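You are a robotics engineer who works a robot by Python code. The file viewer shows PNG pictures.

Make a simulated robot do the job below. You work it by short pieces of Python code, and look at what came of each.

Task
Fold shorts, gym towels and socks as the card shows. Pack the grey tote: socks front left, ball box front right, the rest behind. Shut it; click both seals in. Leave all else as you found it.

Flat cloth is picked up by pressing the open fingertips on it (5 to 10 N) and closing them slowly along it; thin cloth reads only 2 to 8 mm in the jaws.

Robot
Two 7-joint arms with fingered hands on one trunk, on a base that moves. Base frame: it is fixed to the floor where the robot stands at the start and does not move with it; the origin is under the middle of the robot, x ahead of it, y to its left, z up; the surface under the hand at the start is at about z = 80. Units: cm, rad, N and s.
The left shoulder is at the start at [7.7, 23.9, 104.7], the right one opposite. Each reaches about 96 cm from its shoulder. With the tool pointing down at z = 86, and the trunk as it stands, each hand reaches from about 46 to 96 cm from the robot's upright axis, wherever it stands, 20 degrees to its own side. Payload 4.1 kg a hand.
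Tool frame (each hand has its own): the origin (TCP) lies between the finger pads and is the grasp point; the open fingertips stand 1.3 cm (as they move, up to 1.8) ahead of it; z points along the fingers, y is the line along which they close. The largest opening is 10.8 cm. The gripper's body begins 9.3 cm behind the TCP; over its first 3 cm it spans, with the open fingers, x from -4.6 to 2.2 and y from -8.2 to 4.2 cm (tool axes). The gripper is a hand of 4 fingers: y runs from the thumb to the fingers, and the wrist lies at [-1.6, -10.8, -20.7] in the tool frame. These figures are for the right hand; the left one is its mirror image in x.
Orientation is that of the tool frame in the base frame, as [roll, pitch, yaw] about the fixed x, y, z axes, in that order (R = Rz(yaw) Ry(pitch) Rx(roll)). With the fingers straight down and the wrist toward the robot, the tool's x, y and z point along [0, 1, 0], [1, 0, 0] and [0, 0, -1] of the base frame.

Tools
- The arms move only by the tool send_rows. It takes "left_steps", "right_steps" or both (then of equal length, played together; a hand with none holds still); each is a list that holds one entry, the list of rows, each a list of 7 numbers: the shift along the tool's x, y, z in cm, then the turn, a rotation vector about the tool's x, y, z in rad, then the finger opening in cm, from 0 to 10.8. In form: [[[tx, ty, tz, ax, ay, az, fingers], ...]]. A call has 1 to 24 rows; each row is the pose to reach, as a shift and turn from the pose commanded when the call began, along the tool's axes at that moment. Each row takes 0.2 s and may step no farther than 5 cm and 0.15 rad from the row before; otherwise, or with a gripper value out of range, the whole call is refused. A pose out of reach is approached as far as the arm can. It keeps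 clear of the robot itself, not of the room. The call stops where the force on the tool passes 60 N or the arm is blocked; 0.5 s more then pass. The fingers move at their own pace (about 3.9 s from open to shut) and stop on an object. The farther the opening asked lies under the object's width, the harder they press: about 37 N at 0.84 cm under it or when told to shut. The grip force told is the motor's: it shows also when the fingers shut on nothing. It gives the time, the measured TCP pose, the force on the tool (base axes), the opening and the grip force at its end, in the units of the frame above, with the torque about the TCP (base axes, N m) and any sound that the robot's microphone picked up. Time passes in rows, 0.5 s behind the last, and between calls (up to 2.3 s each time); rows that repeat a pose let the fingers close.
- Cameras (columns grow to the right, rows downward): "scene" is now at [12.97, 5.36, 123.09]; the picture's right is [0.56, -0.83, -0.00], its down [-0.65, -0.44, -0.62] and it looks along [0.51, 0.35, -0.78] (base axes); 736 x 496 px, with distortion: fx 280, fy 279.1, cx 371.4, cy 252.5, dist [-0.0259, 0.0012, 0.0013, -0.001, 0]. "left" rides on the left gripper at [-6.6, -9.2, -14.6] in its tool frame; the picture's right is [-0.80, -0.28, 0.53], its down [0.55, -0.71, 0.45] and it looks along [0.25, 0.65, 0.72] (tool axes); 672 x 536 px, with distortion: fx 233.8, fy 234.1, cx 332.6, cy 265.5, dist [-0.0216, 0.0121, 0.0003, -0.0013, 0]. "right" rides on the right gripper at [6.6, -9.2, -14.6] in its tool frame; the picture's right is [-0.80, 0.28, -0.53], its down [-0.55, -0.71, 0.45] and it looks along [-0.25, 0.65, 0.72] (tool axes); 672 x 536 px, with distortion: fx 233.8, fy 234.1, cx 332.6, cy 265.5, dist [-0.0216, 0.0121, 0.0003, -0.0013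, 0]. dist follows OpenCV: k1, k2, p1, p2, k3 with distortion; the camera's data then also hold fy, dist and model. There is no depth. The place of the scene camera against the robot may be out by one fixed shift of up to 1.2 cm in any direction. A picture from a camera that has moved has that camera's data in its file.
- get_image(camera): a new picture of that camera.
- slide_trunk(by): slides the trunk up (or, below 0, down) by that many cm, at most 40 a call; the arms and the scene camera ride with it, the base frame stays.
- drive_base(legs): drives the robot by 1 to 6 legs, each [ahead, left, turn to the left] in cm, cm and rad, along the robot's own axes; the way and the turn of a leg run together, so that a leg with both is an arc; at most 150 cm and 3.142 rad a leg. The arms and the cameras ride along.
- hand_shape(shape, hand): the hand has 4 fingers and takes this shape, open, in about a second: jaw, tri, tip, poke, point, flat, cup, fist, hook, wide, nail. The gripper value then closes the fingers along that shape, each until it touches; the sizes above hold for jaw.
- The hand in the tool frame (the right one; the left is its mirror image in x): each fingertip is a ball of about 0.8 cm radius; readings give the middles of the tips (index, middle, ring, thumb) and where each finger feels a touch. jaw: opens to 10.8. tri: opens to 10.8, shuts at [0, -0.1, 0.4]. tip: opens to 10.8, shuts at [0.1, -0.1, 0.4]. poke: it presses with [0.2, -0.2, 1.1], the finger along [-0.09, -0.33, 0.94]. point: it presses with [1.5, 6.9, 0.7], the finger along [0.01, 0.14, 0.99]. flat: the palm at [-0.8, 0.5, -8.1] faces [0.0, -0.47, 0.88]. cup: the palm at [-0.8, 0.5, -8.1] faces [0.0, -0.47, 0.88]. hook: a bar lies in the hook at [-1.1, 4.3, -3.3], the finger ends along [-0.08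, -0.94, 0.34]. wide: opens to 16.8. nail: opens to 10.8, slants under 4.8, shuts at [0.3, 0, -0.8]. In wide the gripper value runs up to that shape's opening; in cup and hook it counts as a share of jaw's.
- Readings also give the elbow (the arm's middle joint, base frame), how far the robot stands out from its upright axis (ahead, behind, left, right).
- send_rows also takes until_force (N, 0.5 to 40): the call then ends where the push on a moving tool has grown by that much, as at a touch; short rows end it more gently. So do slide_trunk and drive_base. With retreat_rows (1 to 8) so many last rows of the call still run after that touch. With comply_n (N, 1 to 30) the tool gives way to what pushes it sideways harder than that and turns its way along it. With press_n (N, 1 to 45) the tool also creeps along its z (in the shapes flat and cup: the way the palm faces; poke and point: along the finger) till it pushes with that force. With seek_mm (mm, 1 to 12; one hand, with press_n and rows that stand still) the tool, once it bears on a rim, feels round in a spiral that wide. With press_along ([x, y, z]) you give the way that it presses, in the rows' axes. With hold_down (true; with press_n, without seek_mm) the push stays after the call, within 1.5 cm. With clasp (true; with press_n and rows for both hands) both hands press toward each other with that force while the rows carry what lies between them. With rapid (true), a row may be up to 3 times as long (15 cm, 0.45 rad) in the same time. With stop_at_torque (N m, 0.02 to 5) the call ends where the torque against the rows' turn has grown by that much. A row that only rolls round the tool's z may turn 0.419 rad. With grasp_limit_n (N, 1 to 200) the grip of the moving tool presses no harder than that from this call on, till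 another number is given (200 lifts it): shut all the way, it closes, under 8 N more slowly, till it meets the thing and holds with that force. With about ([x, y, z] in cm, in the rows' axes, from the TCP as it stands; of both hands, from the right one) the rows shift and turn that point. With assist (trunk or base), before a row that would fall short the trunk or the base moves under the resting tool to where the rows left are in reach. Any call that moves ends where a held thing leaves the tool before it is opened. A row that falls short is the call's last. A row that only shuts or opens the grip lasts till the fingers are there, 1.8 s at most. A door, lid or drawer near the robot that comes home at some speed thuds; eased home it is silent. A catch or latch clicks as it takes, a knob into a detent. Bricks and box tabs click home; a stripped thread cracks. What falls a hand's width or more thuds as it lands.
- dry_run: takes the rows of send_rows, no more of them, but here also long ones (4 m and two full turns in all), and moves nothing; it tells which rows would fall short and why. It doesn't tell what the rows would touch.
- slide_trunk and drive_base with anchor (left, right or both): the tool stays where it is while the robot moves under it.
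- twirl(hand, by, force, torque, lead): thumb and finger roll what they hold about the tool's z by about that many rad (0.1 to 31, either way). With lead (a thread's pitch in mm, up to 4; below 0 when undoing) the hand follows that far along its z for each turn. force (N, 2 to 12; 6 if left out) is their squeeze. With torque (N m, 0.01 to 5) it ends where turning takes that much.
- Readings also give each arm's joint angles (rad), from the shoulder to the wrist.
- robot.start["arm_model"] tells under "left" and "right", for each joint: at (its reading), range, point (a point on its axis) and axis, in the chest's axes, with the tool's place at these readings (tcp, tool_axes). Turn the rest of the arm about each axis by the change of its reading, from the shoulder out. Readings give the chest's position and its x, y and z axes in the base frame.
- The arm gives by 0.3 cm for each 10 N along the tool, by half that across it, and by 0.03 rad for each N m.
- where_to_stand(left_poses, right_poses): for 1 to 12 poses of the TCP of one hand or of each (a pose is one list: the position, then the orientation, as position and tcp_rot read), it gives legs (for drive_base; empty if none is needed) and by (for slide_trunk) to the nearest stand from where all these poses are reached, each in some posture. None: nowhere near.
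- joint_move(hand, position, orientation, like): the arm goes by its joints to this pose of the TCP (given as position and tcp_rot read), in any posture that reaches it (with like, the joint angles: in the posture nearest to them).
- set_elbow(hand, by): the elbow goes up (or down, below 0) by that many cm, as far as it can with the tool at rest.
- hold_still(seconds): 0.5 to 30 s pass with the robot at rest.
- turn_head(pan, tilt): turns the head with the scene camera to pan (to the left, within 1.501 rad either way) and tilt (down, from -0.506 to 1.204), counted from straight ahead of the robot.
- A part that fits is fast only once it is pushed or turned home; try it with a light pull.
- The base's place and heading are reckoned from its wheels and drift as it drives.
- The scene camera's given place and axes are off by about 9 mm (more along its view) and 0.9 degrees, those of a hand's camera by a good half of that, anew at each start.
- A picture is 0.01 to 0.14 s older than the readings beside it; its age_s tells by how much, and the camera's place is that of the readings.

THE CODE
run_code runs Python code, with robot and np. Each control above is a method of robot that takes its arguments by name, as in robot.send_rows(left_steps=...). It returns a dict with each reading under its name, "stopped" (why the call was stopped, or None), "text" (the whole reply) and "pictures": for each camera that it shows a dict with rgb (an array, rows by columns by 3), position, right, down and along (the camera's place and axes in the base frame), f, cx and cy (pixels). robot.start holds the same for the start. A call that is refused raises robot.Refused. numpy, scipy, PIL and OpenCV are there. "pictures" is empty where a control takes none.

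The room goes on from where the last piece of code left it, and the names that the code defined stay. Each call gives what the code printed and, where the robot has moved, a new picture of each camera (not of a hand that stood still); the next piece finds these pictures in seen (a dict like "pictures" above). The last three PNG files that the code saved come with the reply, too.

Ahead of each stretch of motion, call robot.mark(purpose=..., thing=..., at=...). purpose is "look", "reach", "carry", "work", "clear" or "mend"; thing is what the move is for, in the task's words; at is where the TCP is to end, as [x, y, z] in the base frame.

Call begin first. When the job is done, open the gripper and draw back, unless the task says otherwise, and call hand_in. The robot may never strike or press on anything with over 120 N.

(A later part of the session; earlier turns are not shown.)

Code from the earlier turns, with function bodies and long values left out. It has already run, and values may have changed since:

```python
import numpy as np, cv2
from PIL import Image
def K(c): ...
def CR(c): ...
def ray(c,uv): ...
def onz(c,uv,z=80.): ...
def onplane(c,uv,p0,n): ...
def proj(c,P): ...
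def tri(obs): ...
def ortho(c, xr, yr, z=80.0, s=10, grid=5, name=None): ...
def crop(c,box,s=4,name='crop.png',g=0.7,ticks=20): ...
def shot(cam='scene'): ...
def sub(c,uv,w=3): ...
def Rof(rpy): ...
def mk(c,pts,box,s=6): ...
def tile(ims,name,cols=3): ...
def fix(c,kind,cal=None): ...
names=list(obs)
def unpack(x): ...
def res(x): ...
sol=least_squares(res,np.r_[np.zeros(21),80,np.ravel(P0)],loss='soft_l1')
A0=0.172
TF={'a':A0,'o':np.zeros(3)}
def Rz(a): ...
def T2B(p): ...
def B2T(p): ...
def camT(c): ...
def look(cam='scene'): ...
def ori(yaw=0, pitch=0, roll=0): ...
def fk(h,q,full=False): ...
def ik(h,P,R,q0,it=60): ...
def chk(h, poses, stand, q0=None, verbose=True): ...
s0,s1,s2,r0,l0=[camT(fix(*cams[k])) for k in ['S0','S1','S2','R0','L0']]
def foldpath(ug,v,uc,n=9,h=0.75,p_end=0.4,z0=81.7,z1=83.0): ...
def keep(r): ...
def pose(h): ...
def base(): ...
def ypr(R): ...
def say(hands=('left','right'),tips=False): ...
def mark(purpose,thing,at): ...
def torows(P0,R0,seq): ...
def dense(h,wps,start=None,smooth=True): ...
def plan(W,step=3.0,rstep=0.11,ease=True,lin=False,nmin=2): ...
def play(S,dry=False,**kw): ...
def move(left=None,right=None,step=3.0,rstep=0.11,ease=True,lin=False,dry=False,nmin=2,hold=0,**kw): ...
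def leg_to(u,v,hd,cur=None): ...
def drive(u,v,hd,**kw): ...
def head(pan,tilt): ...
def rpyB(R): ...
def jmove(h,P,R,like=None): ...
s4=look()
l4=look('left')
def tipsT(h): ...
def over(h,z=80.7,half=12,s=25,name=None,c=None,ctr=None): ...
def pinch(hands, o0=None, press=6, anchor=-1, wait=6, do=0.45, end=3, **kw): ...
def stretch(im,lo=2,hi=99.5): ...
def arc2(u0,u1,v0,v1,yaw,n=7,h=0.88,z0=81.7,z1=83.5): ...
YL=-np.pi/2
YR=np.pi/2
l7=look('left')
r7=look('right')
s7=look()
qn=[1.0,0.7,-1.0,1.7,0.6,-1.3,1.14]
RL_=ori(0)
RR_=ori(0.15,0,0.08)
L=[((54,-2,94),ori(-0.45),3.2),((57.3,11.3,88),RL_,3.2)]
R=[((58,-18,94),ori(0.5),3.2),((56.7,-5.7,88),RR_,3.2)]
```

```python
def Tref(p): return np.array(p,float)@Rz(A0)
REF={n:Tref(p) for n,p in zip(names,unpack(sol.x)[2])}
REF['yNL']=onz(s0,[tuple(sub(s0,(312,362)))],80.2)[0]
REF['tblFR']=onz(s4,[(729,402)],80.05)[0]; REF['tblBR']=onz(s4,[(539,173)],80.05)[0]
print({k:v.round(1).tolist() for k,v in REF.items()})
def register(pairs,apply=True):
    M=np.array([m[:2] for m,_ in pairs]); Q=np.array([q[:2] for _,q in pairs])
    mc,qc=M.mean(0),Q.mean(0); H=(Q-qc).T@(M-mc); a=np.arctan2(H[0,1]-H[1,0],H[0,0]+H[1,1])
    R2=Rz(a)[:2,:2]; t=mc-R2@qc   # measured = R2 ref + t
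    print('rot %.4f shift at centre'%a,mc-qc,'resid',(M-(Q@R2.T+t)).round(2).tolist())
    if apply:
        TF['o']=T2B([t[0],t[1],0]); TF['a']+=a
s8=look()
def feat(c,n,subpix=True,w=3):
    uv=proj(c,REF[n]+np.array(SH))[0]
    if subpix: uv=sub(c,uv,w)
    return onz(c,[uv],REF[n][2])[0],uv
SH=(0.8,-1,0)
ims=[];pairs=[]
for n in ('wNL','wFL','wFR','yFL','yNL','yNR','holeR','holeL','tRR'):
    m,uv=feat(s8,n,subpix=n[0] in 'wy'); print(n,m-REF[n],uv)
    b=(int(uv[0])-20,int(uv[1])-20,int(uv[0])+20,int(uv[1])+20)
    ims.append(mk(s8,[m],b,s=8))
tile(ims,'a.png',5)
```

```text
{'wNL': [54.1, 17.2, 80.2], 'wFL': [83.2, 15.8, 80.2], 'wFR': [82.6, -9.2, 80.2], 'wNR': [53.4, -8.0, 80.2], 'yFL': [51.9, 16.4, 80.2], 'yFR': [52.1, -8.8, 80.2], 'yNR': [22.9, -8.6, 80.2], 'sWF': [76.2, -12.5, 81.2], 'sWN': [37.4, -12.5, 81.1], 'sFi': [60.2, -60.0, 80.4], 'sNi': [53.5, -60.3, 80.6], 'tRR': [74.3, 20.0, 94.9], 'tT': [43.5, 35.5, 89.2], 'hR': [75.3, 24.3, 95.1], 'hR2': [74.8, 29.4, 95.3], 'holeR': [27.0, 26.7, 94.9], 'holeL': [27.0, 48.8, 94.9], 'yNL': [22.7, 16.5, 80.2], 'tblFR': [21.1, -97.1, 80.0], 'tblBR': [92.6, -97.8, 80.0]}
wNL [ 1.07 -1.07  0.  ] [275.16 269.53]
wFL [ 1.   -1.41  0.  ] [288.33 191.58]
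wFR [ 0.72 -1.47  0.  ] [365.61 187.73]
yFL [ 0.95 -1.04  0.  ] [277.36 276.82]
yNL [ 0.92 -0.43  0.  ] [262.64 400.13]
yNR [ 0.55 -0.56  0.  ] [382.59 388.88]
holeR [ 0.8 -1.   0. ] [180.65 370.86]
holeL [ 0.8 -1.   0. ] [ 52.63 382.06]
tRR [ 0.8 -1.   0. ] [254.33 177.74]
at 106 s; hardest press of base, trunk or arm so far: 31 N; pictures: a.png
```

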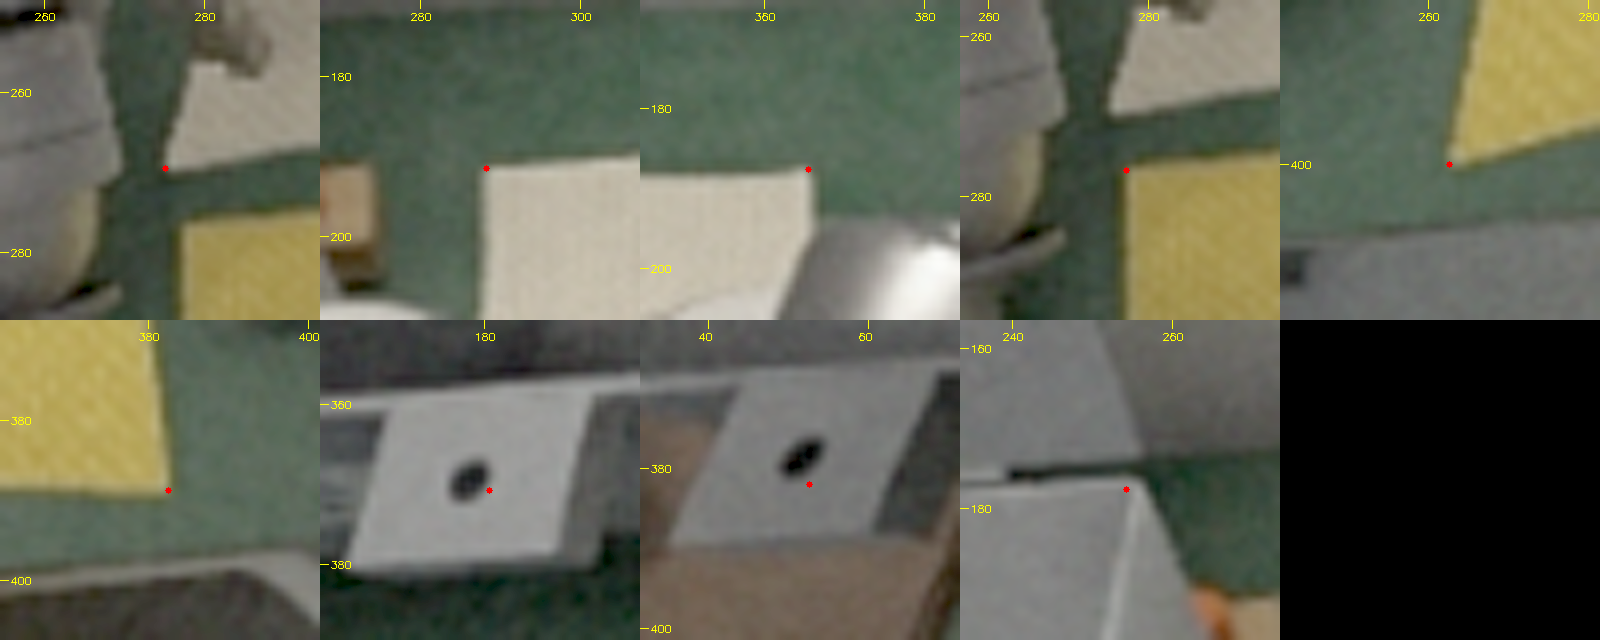

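```python
pairs=[(feat(s8,n)[0],REF[n]) for n in ('wNL','wFL','wFR','yFL','yNL','yNR')]+[(onz(s8,[(178,369.6)],94.9)[0],REF['holeR']),(onz(s8,[(51.6,378.4)],94.9)[0],REF['holeL'])]
register(pairs)
say()
mark('reach','white gym towel',[57.55,12,82])
move(left=[((57.55,12.0,82.0),RL_)],right=[((56.7,-4.9,82.0),RR_)],step=2)
say()
tile([over('left',z=80.2,half=8,s=35),over('right',z=80.2,half=8,s=35)],'a.png',2)
mark('work','white gym towel',[58.7,12,81.4])
pinch(('left','right'),anchor=1,press=6,do=0.4,wait=5)
say(tips=True)
```

```text
rot -0.0155 shift at centre [ 0.96 -0.87] resid [[0.08, -0.08], [0.04, 0.03], [0.14, -0.05], [-0.02, -0.09], [-0.06, 0.07], [-0.05, -0.05], [-0.08, 0.09], [-0.05, 0.07]]
t 106.1 stopped None base [  0.68  -4.84   0.02 129.76]
  left [56.35 12.31 87.95] ypr [ 0.01  0.   -0.  ] open 3.2 grip 0.0 F [-1.  -0.8  0.4] q [ 0.65  0.85 -1.21  2.11  0.24 -1.35  1.44] elb [ 30.  44. 110.]
  right [56.08 -4.73 88.01] ypr [0.17 0.   0.08] open 3.3 grip 0.0 F [-0.4  0.2  1.3] q [ 0.46  0.31 -0.93  1.94  0.07 -1.49  1.01] elb [ 28. -36.  98.]
  >> left joints allow a turn about the tool's z of: [1.222, -0.698]
  >> right joints allow a turn about the tool's z of: [0.698, -4.363]
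  >> hardest press of base, trunk or arm so far: 31 N
  >> stops so far: 1
t 107.7 stopped None base [  0.68  -4.85   0.02 129.78]
  left [57.62 12.03 82.05] ypr [ 0.   -0.    0.01] open 3.2 grip 0.1 F [-0.8 -0.7 -0.4] q [ 0.61  0.79 -1.25  1.94  0.17 -1.23  1.44] elb [ 29.  42. 108.]
  right [56.69 -4.88 81.97] ypr [0.15 0.   0.08] open 3.3 grip 0.1 F [-0.6  0.6  1.2] q [ 0.42  0.31 -0.96  1.8   0.02 -1.32  1.04] elb [ 26. -36.  97.]
  >> left joints allow a turn about the tool's z of: [1.222, -0.698]
  >> right joints allow a turn about the tool's z of: [0.698, -4.189]
  >> hardest press of base, trunk or arm so far: 31 N
  >> stops so far: 1
t 111.0 stopped None base [  0.69  -4.85   0.02 129.78]
  left [58.86 11.94 81.37] ypr [ 0. -0.  0.] open 0.0 grip 29.8 F [-0.6 -0.8  7.5] q [ 0.62  0.77 -1.25  1.89  0.17 -1.19  1.43] elb [ 30.  42. 107.]
    tips [[-0.98, 0.61, 0.4], [0.99, 0.17, 0.44], [2.7, 0.05, -0.06], [-0.17, -0.43, 0.42]]
  right [57.91 -4.61 81.25] ypr [0.15 0.01 0.08] open 0.44 grip 37.1 F [-1.4 -0.3  7.8] q [ 0.43  0.29 -0.96  1.74  0.02 -1.28  1.03] elb [ 27. -36.  97.]
    tips [[0.95, 1.08, 0.34], [-1.06, 0.86, 0.33], [-2.8, 0.66, -0.02], [0.38, 0.42, -0.3]]
  >> left_mean force: [-0.28, -1.27, 8.35]
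  >> left_touch: [-, -, -, [-0.32, -0.28, 0.82]]
  >> right_mean force: [-1.44, -0.12, 7.04]
  >> left joints allow a turn about the tool's z of: [1.222, -0.698]
  >> right joints allow a turn about the tool's z of: [0.698, -4.189]
  >> hardest press of base, trunk or arm so far: 31 N
  >> stops so far: 1
at 111 s; hardest press of base, trunk or arm so far: 31 N; pictures: scene, right, left, a.png
```

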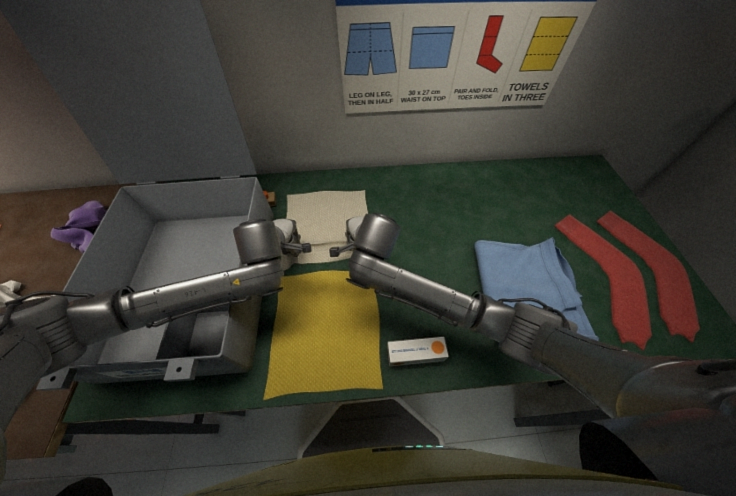

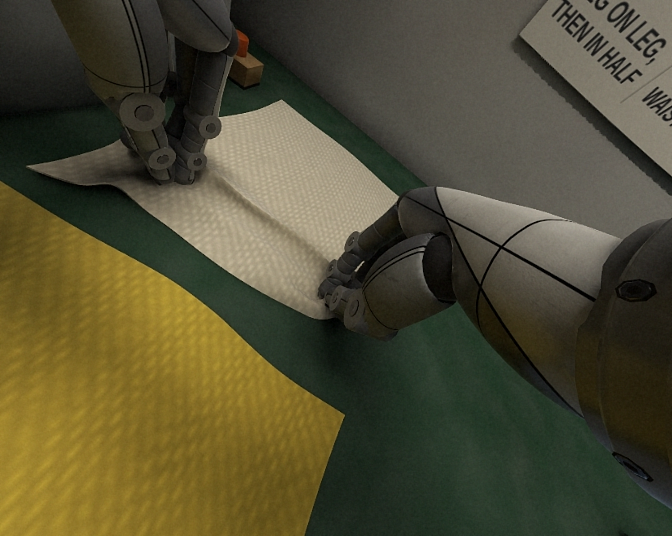

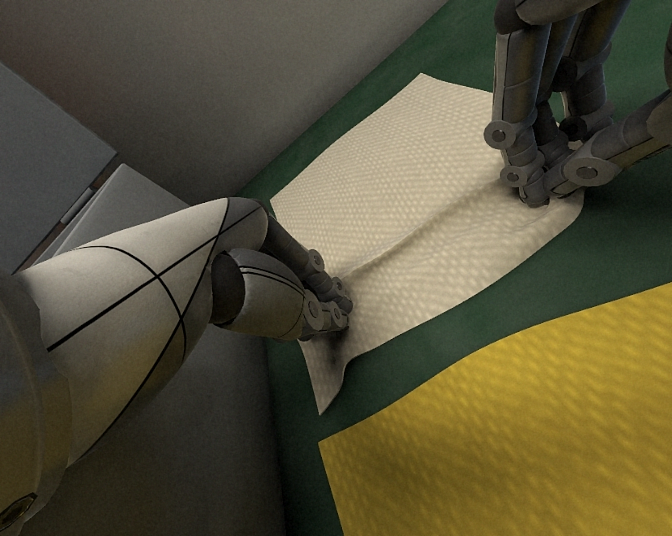

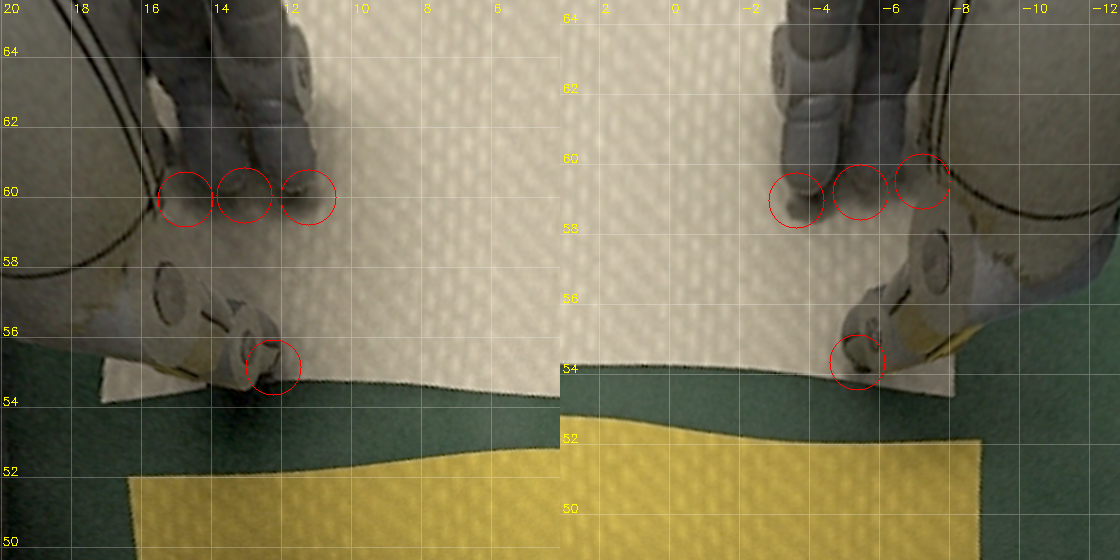

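```python
mark('work','white gym towel',[59.5,12,84.3])
move(left=[((59.6,11.94,84.4),RL_)],right=[((58.7,-4.6,84.3),RR_)],step=1.2)
say(tips=True)
```

```text
t 112.6 stopped None base [  0.68  -4.85   0.02 129.78]
  left [59.51 11.99 84.02] ypr [ 0. -0.  0.] open 0.0 grip 2.8 F [-1.6 -1.6 -0.4] q [ 0.65  0.79 -1.22  1.94  0.22 -1.24  1.4 ] elb [ 30.  42. 108.]
    tips [[-0.97, 0.69, 0.59], [0.99, -0.27, 0.11], [2.71, 0.42, 0.01], [-0.23, -0.22, 0.11]]
  right [58.65 -4.62 83.97] ypr [ 0.15 -0.01  0.08] open 0.0 grip 36.7 F [-0.8 -1.4 -0.3] q [ 0.47  0.29 -0.93  1.78  0.07 -1.37  1.01] elb [ 28. -35.  97.]
    tips [[1.04, 1.06, 0.5], [-1.23, 0.72, 0.43], [-2.68, 0.3, 0.06], [0.37, 0.43, -0.04]]
  >> left joints allow a turn about the tool's z of: [1.222, -0.698]
  >> right joints allow a turn about the tool's z of: [0.698, -4.189]
  >> hardest press of base, trunk or arm so far: 31 N
  >> stops so far: 1
at 113 s; hardest press of base, trunk or arm so far: 31 N; pictures: scene, right, left
```

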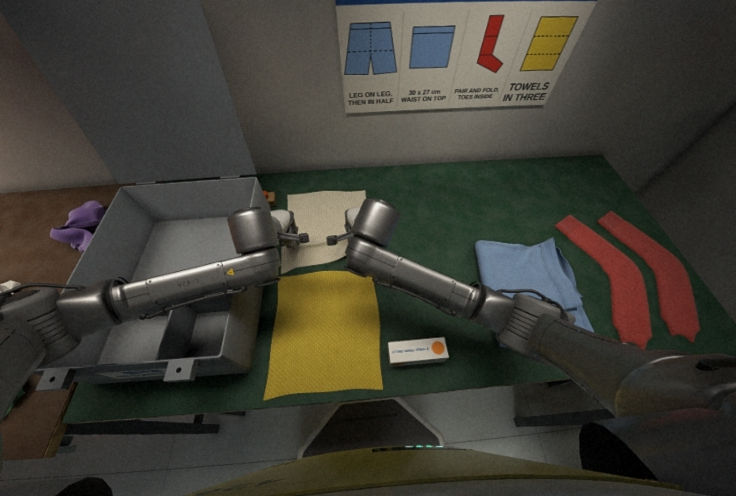

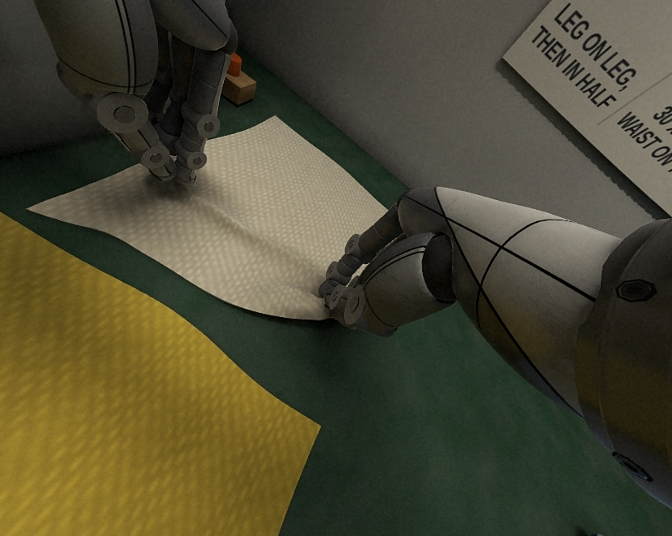

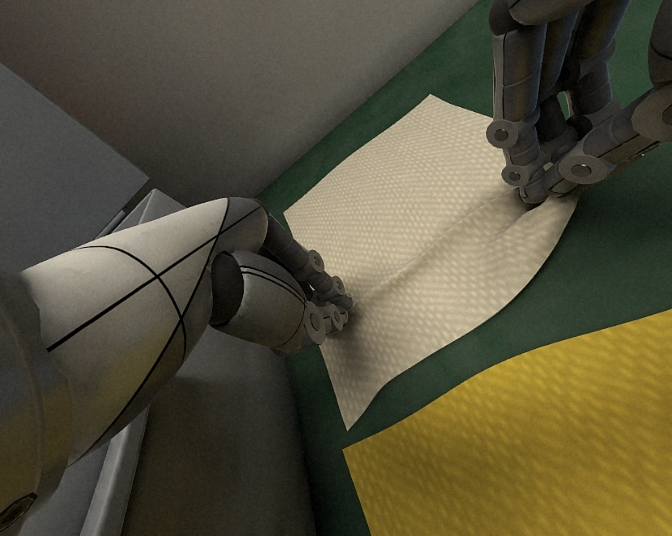

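```python
l7=look('left'); r7=look('right')
tile([stretch(crop(l7,(270,150,610,440),s=3,name=None,g=0.8)),stretch(crop(r7,(20,80,380,350),s=3,name=None,g=0.8))],'a.png',1)
print(tri([(l7,(347,430)),(r7,(27,209))]),tri([(l7,(284,213)),(r7,(275,116))]))
for pl,pr in (((386,383),(105,229)),): print(tri([(l7,pl),(r7,pr)]))
tile([ortho(c,(48,88),(-14,22),z=80.3,s=18,grid=2) for c in (l7,r7)],'b.png',2)
```

```text
(array([52.98, 15.65, 79.96]), [0.032453423751219346, 0.03245342375120606]) (array([82.73, 16.38, 79.51]), [0.0025905565941557163, 0.0025905565941673056])
(array([54.2 , 10.87, 81.74]), [0.04613905976755021, 0.046139059767566964])
at 113 s; hardest press of base, trunk or arm so far: 31 N; pictures: a.png, b.png
```

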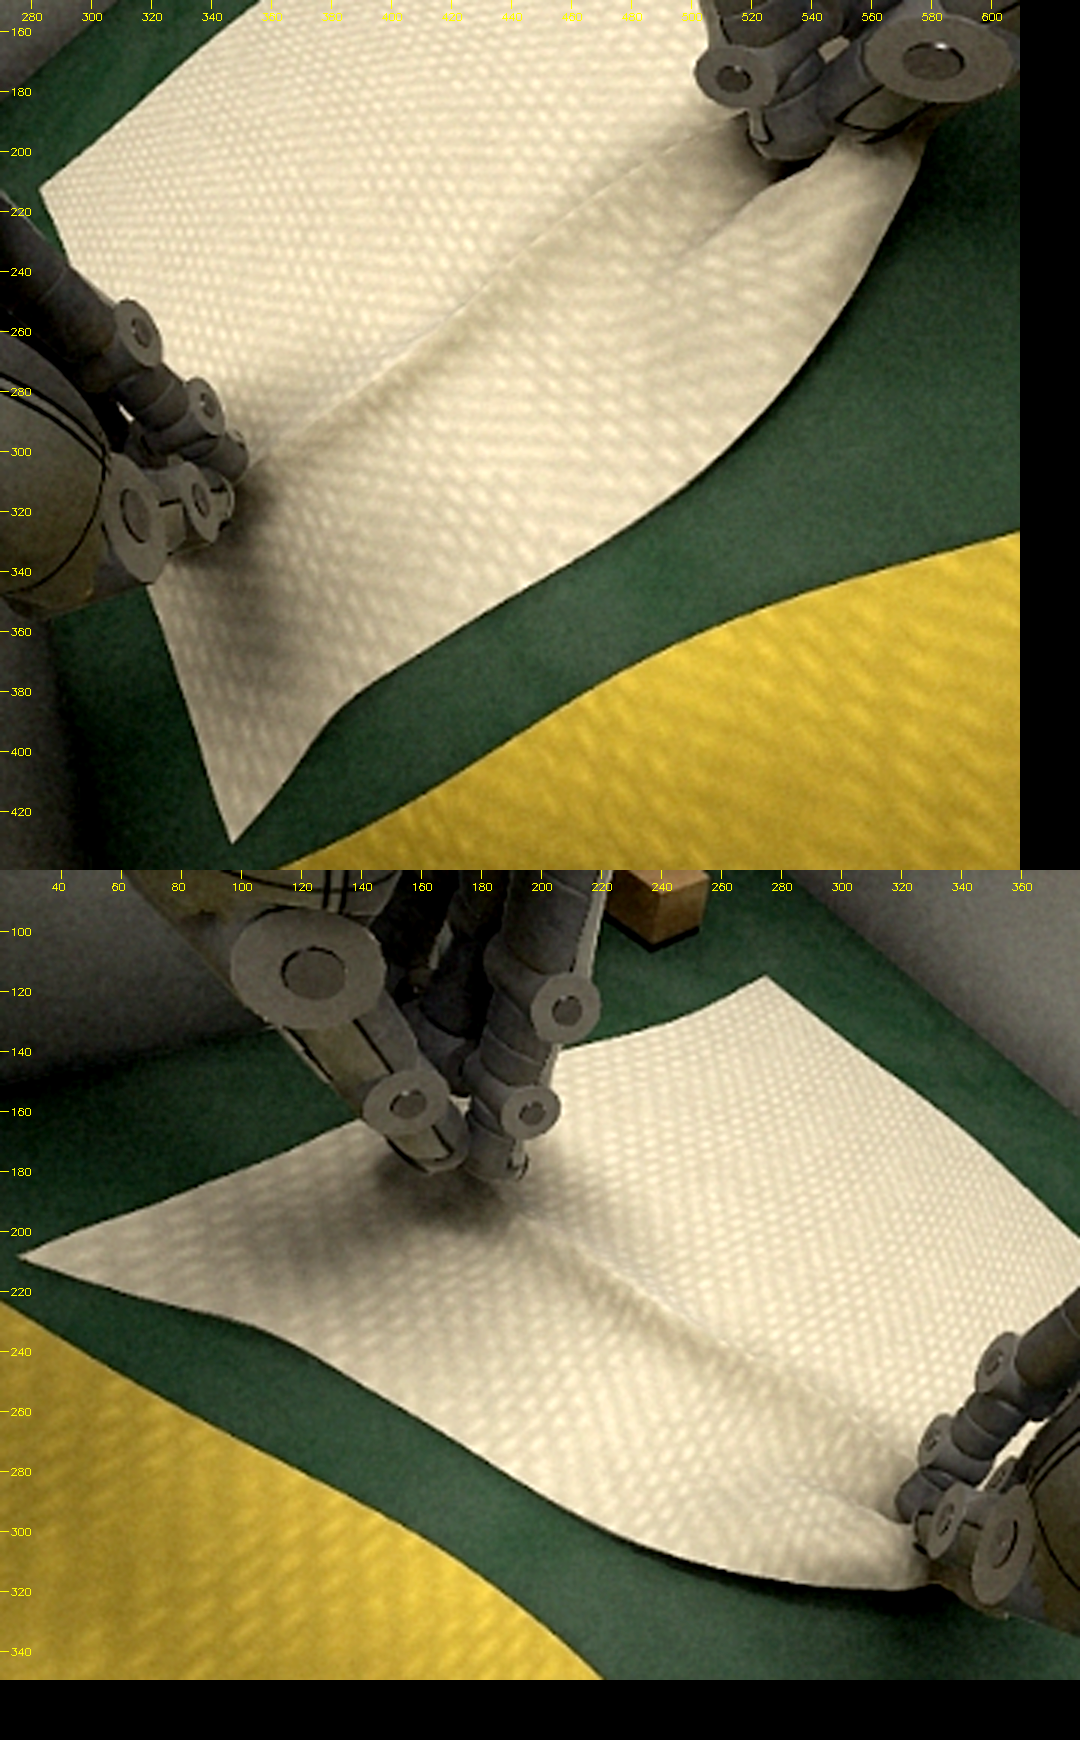

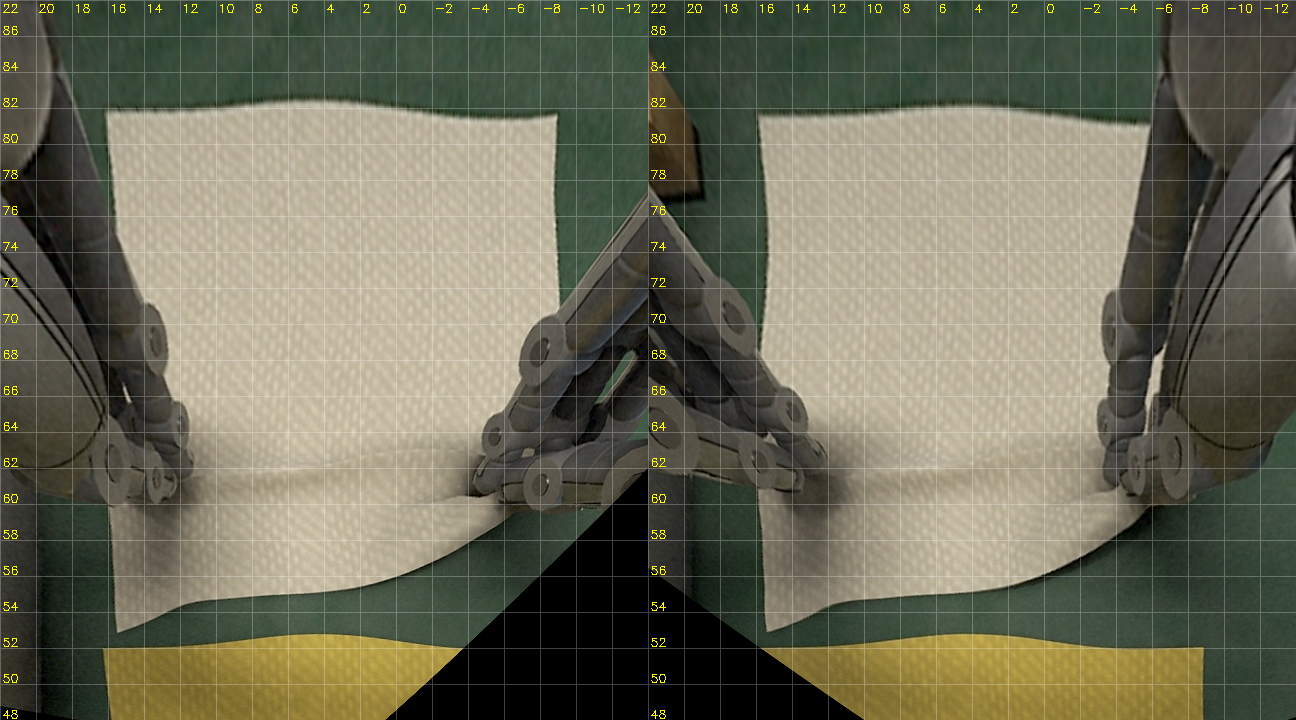

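```python
mark('mend','white gym towel',[59.2,12.2,81.4])
move(left=[((58.1,12.2,83.6),RL_,4.8)],nmin=8,ease=False)
move(left=[((58.1,12.2,81.9),RL_,4.8)],step=1.2)
pinch(('left',),anchor=0.5,press=7,do=0.4,wait=5)
say(('left',),tips=True)
l7=look('left'); r7=look('right')
tile([stretch(crop(l7,(270,150,610,440),s=3,name=None,g=0.8)),stretch(crop(r7,(20,80,380,350),s=3,name=None,g=0.8))],'a.png',1)
```

```text
t 120.2 stopped None base [  0.68  -4.85   0.02 129.83]
  left [59.15 12.04 81.22] ypr [-0.01  0.01 -0.  ] open 0.36 grip 37.1 F [-1.7 -0.9  7.7] q [ 0.61  0.77 -1.24  1.88  0.16 -1.17  1.42] elb [ 29.  42. 107.]
    tips [[-0.92, 0.89, 0.32], [1.06, 0.73, 0.15], [2.72, 0.61, 0.01], [-0.21, -0.37, -0.03]]
  >> left_mean force: [-1.16, -0.83, 7.27]
  >> right_mean force: [-0.55, -1.31, 0.14]
  >> left joints allow a turn about the tool's z of: [1.222, -0.698]
  >> hardest press of base, trunk or arm so far: 31 N
  >> stops so far: 1
at 120 s; hardest press of base, trunk or arm so far: 31 N; pictures: scene, left, a.png
```

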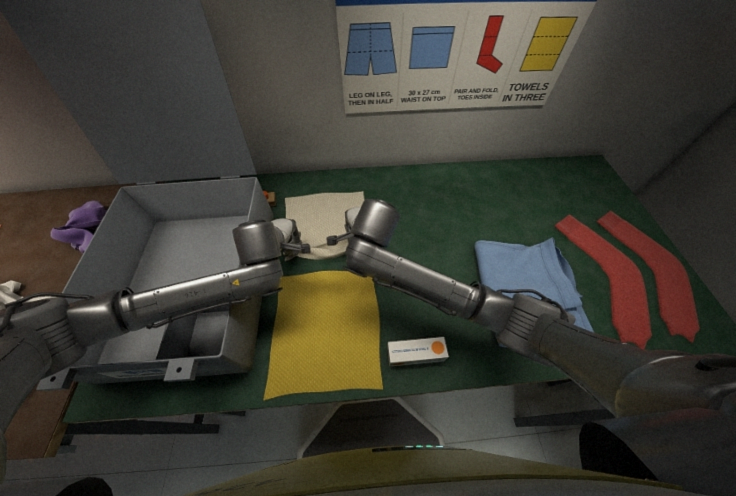

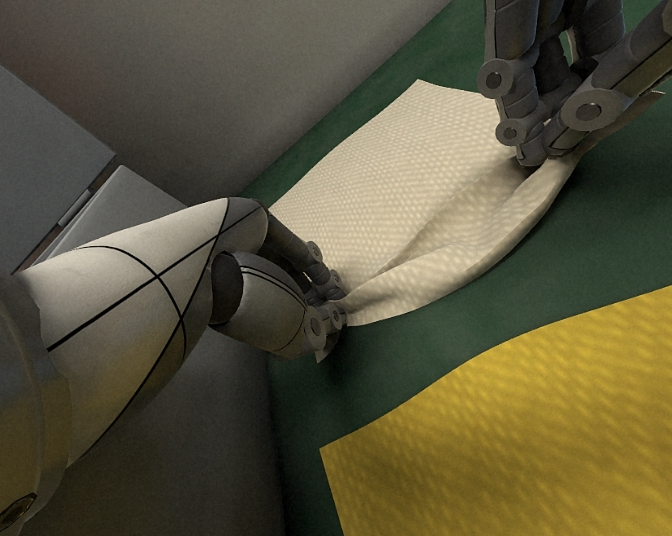

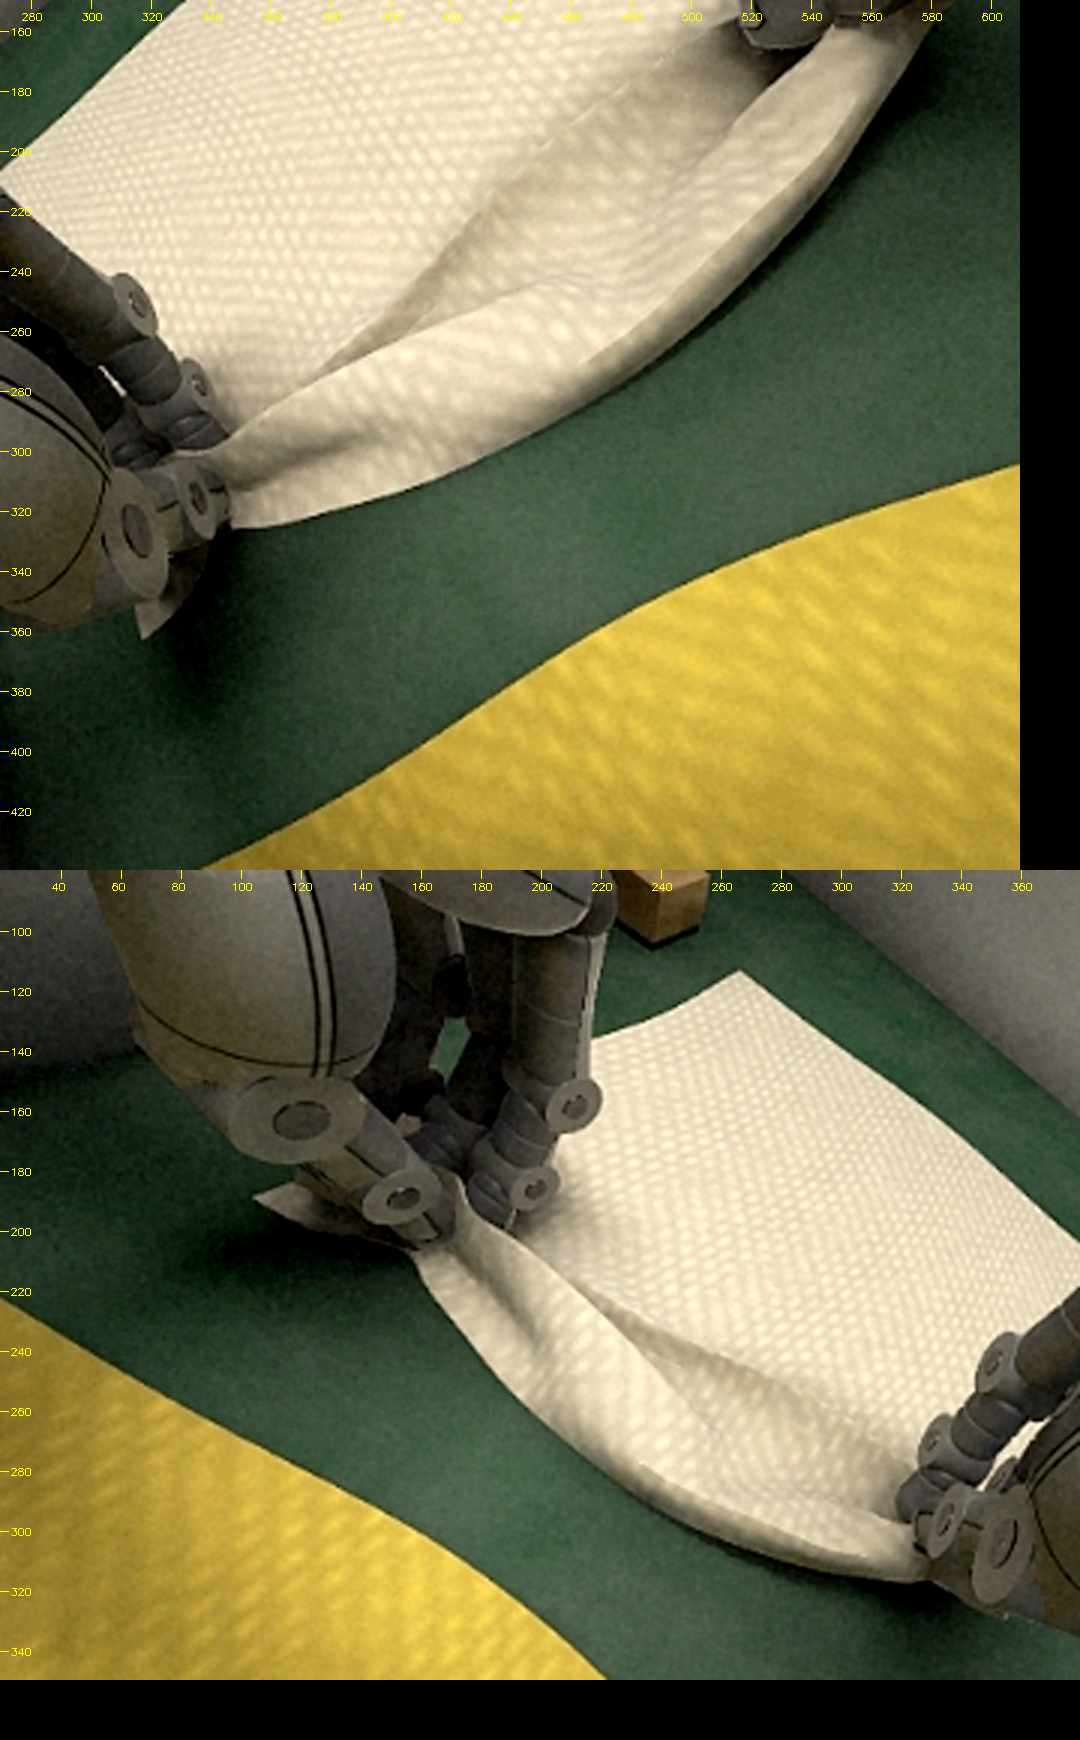

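```python
s8=look()
for c,pts in ((l7,[(268,208),(417,80)]),(r7,[(266,113)]),(s8,[tuple(sub(s8,(286,196))),tuple(sub(s8,(363,192)))])): print(onz(c,pts,80.15))
mark('work','white gym towel',[65.3,12.1,82.4])
move(left=[((59.5,12.1,84.5),RL_),((62,12.1,85.6),RL_),((64.3,12.1,84.3),RL_),((65.2,12.1,82.4),RL_)],
     right=[((59.2,-4.6,85),RR_),((62.5,-4.6,86.3),RR_),((65.6,-4.6,84.7),RR_),((66.7,-4.6,82.4),RR_)],step=1.3)
say()
l7=look('left'); r7=look('right')
tile([ortho(c,(48,88),(-14,22),z=80.5,s=18,grid=2) for c in (l7,r7)],'b.png',2)
```

```text
[[80.83 16.7  80.15]
 [81.36 -8.14 80.15]]
[[80.59 16.7  80.15]]
[[80.84 16.98 80.15]
 [81.52 -8.24 80.15]]
t 123.8 stopped None base [  0.68  -4.85   0.02 129.77]
  left [65.24 12.27 81.99] ypr [ 0.   -0.01 -0.  ] open 0.0 grip 37.3 F [-0.  -2.1  1.6] q [ 0.71  0.72 -1.21  1.72  0.29 -1.11  1.33] elb [ 33.  40. 109.]
  right [66.75 -4.57 82.46] ypr [0.15 0.01 0.08] open 0.0 grip 36.8 F [-0.4 -0.5  1.6] q [ 0.6   0.26 -0.89  1.51  0.15 -1.19  0.96] elb [ 32. -33. 100.]
  >> left joints allow a turn about the tool's z of: [1.047, -0.698]
  >> right joints allow a turn about the tool's z of: [0.524, -2.094]
  >> hardest press of base, trunk or arm so far: 31 N
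  >> stops so far: 1
at 124 s; hardest press of base, trunk or arm so far: 31 N; pictures: scene, right, left, b.png
```

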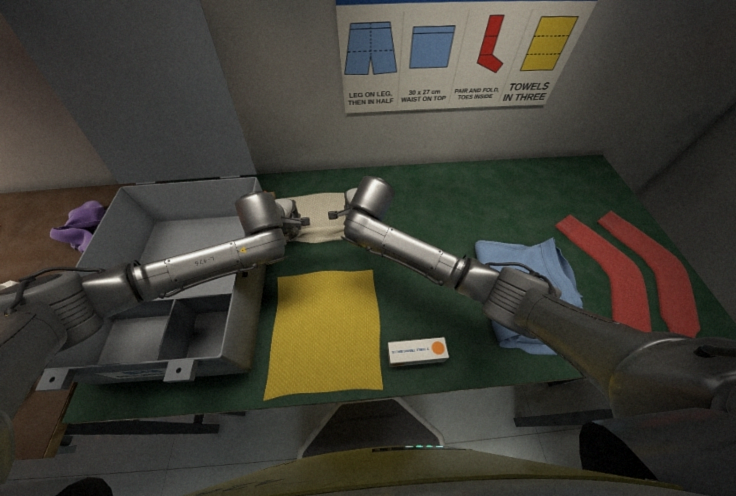

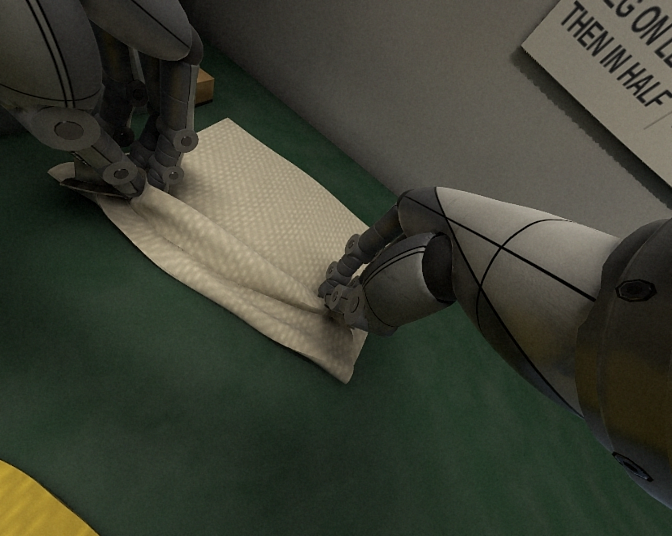

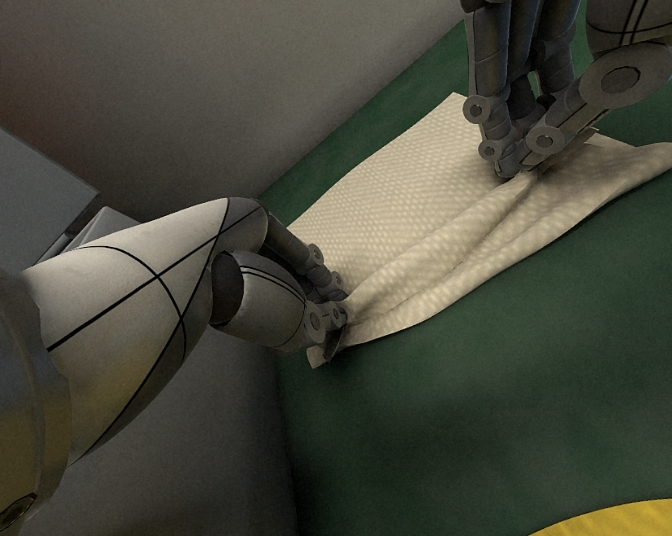

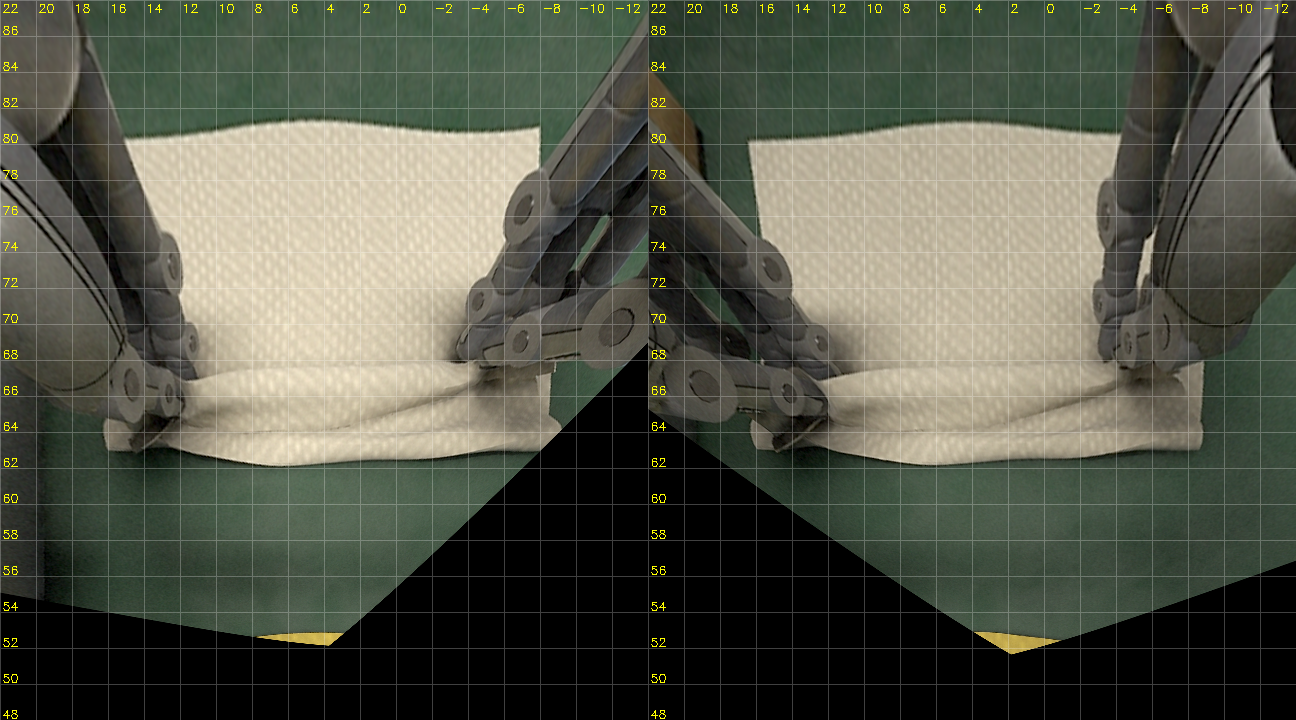

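```python
RLp=ori(0,0.15); RRp=ori(0.15,0.15,0.08)
mark('work','white gym towel',[76,12.2,82.2])
move(left=[((66.9,12.2,82.3),RLp,5)],right=[((68.2,-4.4,82.3),RRp,5)],nmin=10,ease=False)
say(tips=True)
l7=look('left'); r7=look('right')
a=[stretch(crop(l7,(270,120,670,400),s=2,name=None,g=0.8)),stretch(crop(r7,(20,100,420,400),s=2,name=None,g=0.8))]
move(left=[((68.2,12.2,82.15),RLp),((76,12.2,82.15),RLp)],right=[((69.2,-4.4,82.15),RRp),((76,-4.4,82.15),RRp)],step=1.0)
say()
l7=look('left'); r7=look('right')
tile(a+[stretch(crop(l7,(270,160,670,460),s=2,name=None,g=0.8)),stretch(crop(r7,(20,120,420,420),s=2,name=None,g=0.8))],'a.png',2)
tile([ortho(c,(52,88),(-14,22),z=80.4,s=18,grid=2) for c in (l7,r7)],'b.png',2)
```

```text
t 127.1 stopped None base [  0.68  -4.84   0.02 129.79]
  left [67.   12.09 82.71] ypr [ 0.01  0.15 -0.  ] open 4.6 grip 0.0 F [-0.2 -2.  -0.8] q [ 0.65  0.7  -1.19  1.69  0.07 -1.06  1.41] elb [ 31.  39. 107.]
    tips [[-0.85, 3.33, 0.55], [0.93, 3.24, 0.38], [2.79, 3.29, 0.03], [0.3, -3.16, 0.29]]
  right [68.16 -4.3  82.32] ypr [0.15 0.15 0.09] open 4.94 grip 0.0 F [0.  0.2 0.2] q [ 0.56  0.25 -0.9   1.47 -0.02 -1.04  1.02] elb [ 31. -33.  99.]
    tips [[0.94, 3.4, 0.41], [-0.91, 3.34, 0.43], [-2.8, 3.27, -0.03], [-0.38, -3.31, 0.29]]
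  >> left joints allow a turn about the tool's z of: [6.283, -0.698]
  >> right joints allow a turn about the tool's z of: [0.524, -1.047]
  >> the left forearm leant on something, up to 31 N
  >> hardest press of base, trunk or arm so far: 31 N
  >> stops so far: 1
STOPPED stopped in row 5 (left hand): the arm was blocked (forearm on something outside); the commanded pose is now the measured one
t 129.1 stopped stopped in row 5 (left hand): the arm was blocked (forearm on something outside); the commanded pose is now the measured one base [  0.67  -4.85   0.02 129.72]
  left [69.11 11.73 83.82] ypr [-0.    0.16  0.  ] open 4.6 grip 0.1 F [-0.4 -1.7 -1.6] q [ 0.7   0.69 -1.19  1.66  0.1  -1.04  1.39] elb [ 33.  39. 108.]
  right [69.68 -4.39 82.16] ypr [0.15 0.15 0.08] open 4.94 grip 0.0 F [0.2 0.6 1.8] q [ 0.58  0.24 -0.89  1.43  0.   -1.03  1.01] elb [ 32. -33.  99.]
  >> left joints allow a turn about the tool's z of: [2.793, -0.698]
  >> right joints allow a turn about the tool's z of: [0.524, -1.047]
  >> the left forearm leant on something, up to 59 N
  >> hardest press of base, trunk or arm so far: 59 N
  >> stops so far: 2
  >> stopped in row 5 (left hand): the arm was blocked (forearm on something outside); the commanded pose is now the measured one
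at 129 s; hardest press of base, trunk or arm so far: 59 N; pictures: scene, right, left, a.png, b.png
```

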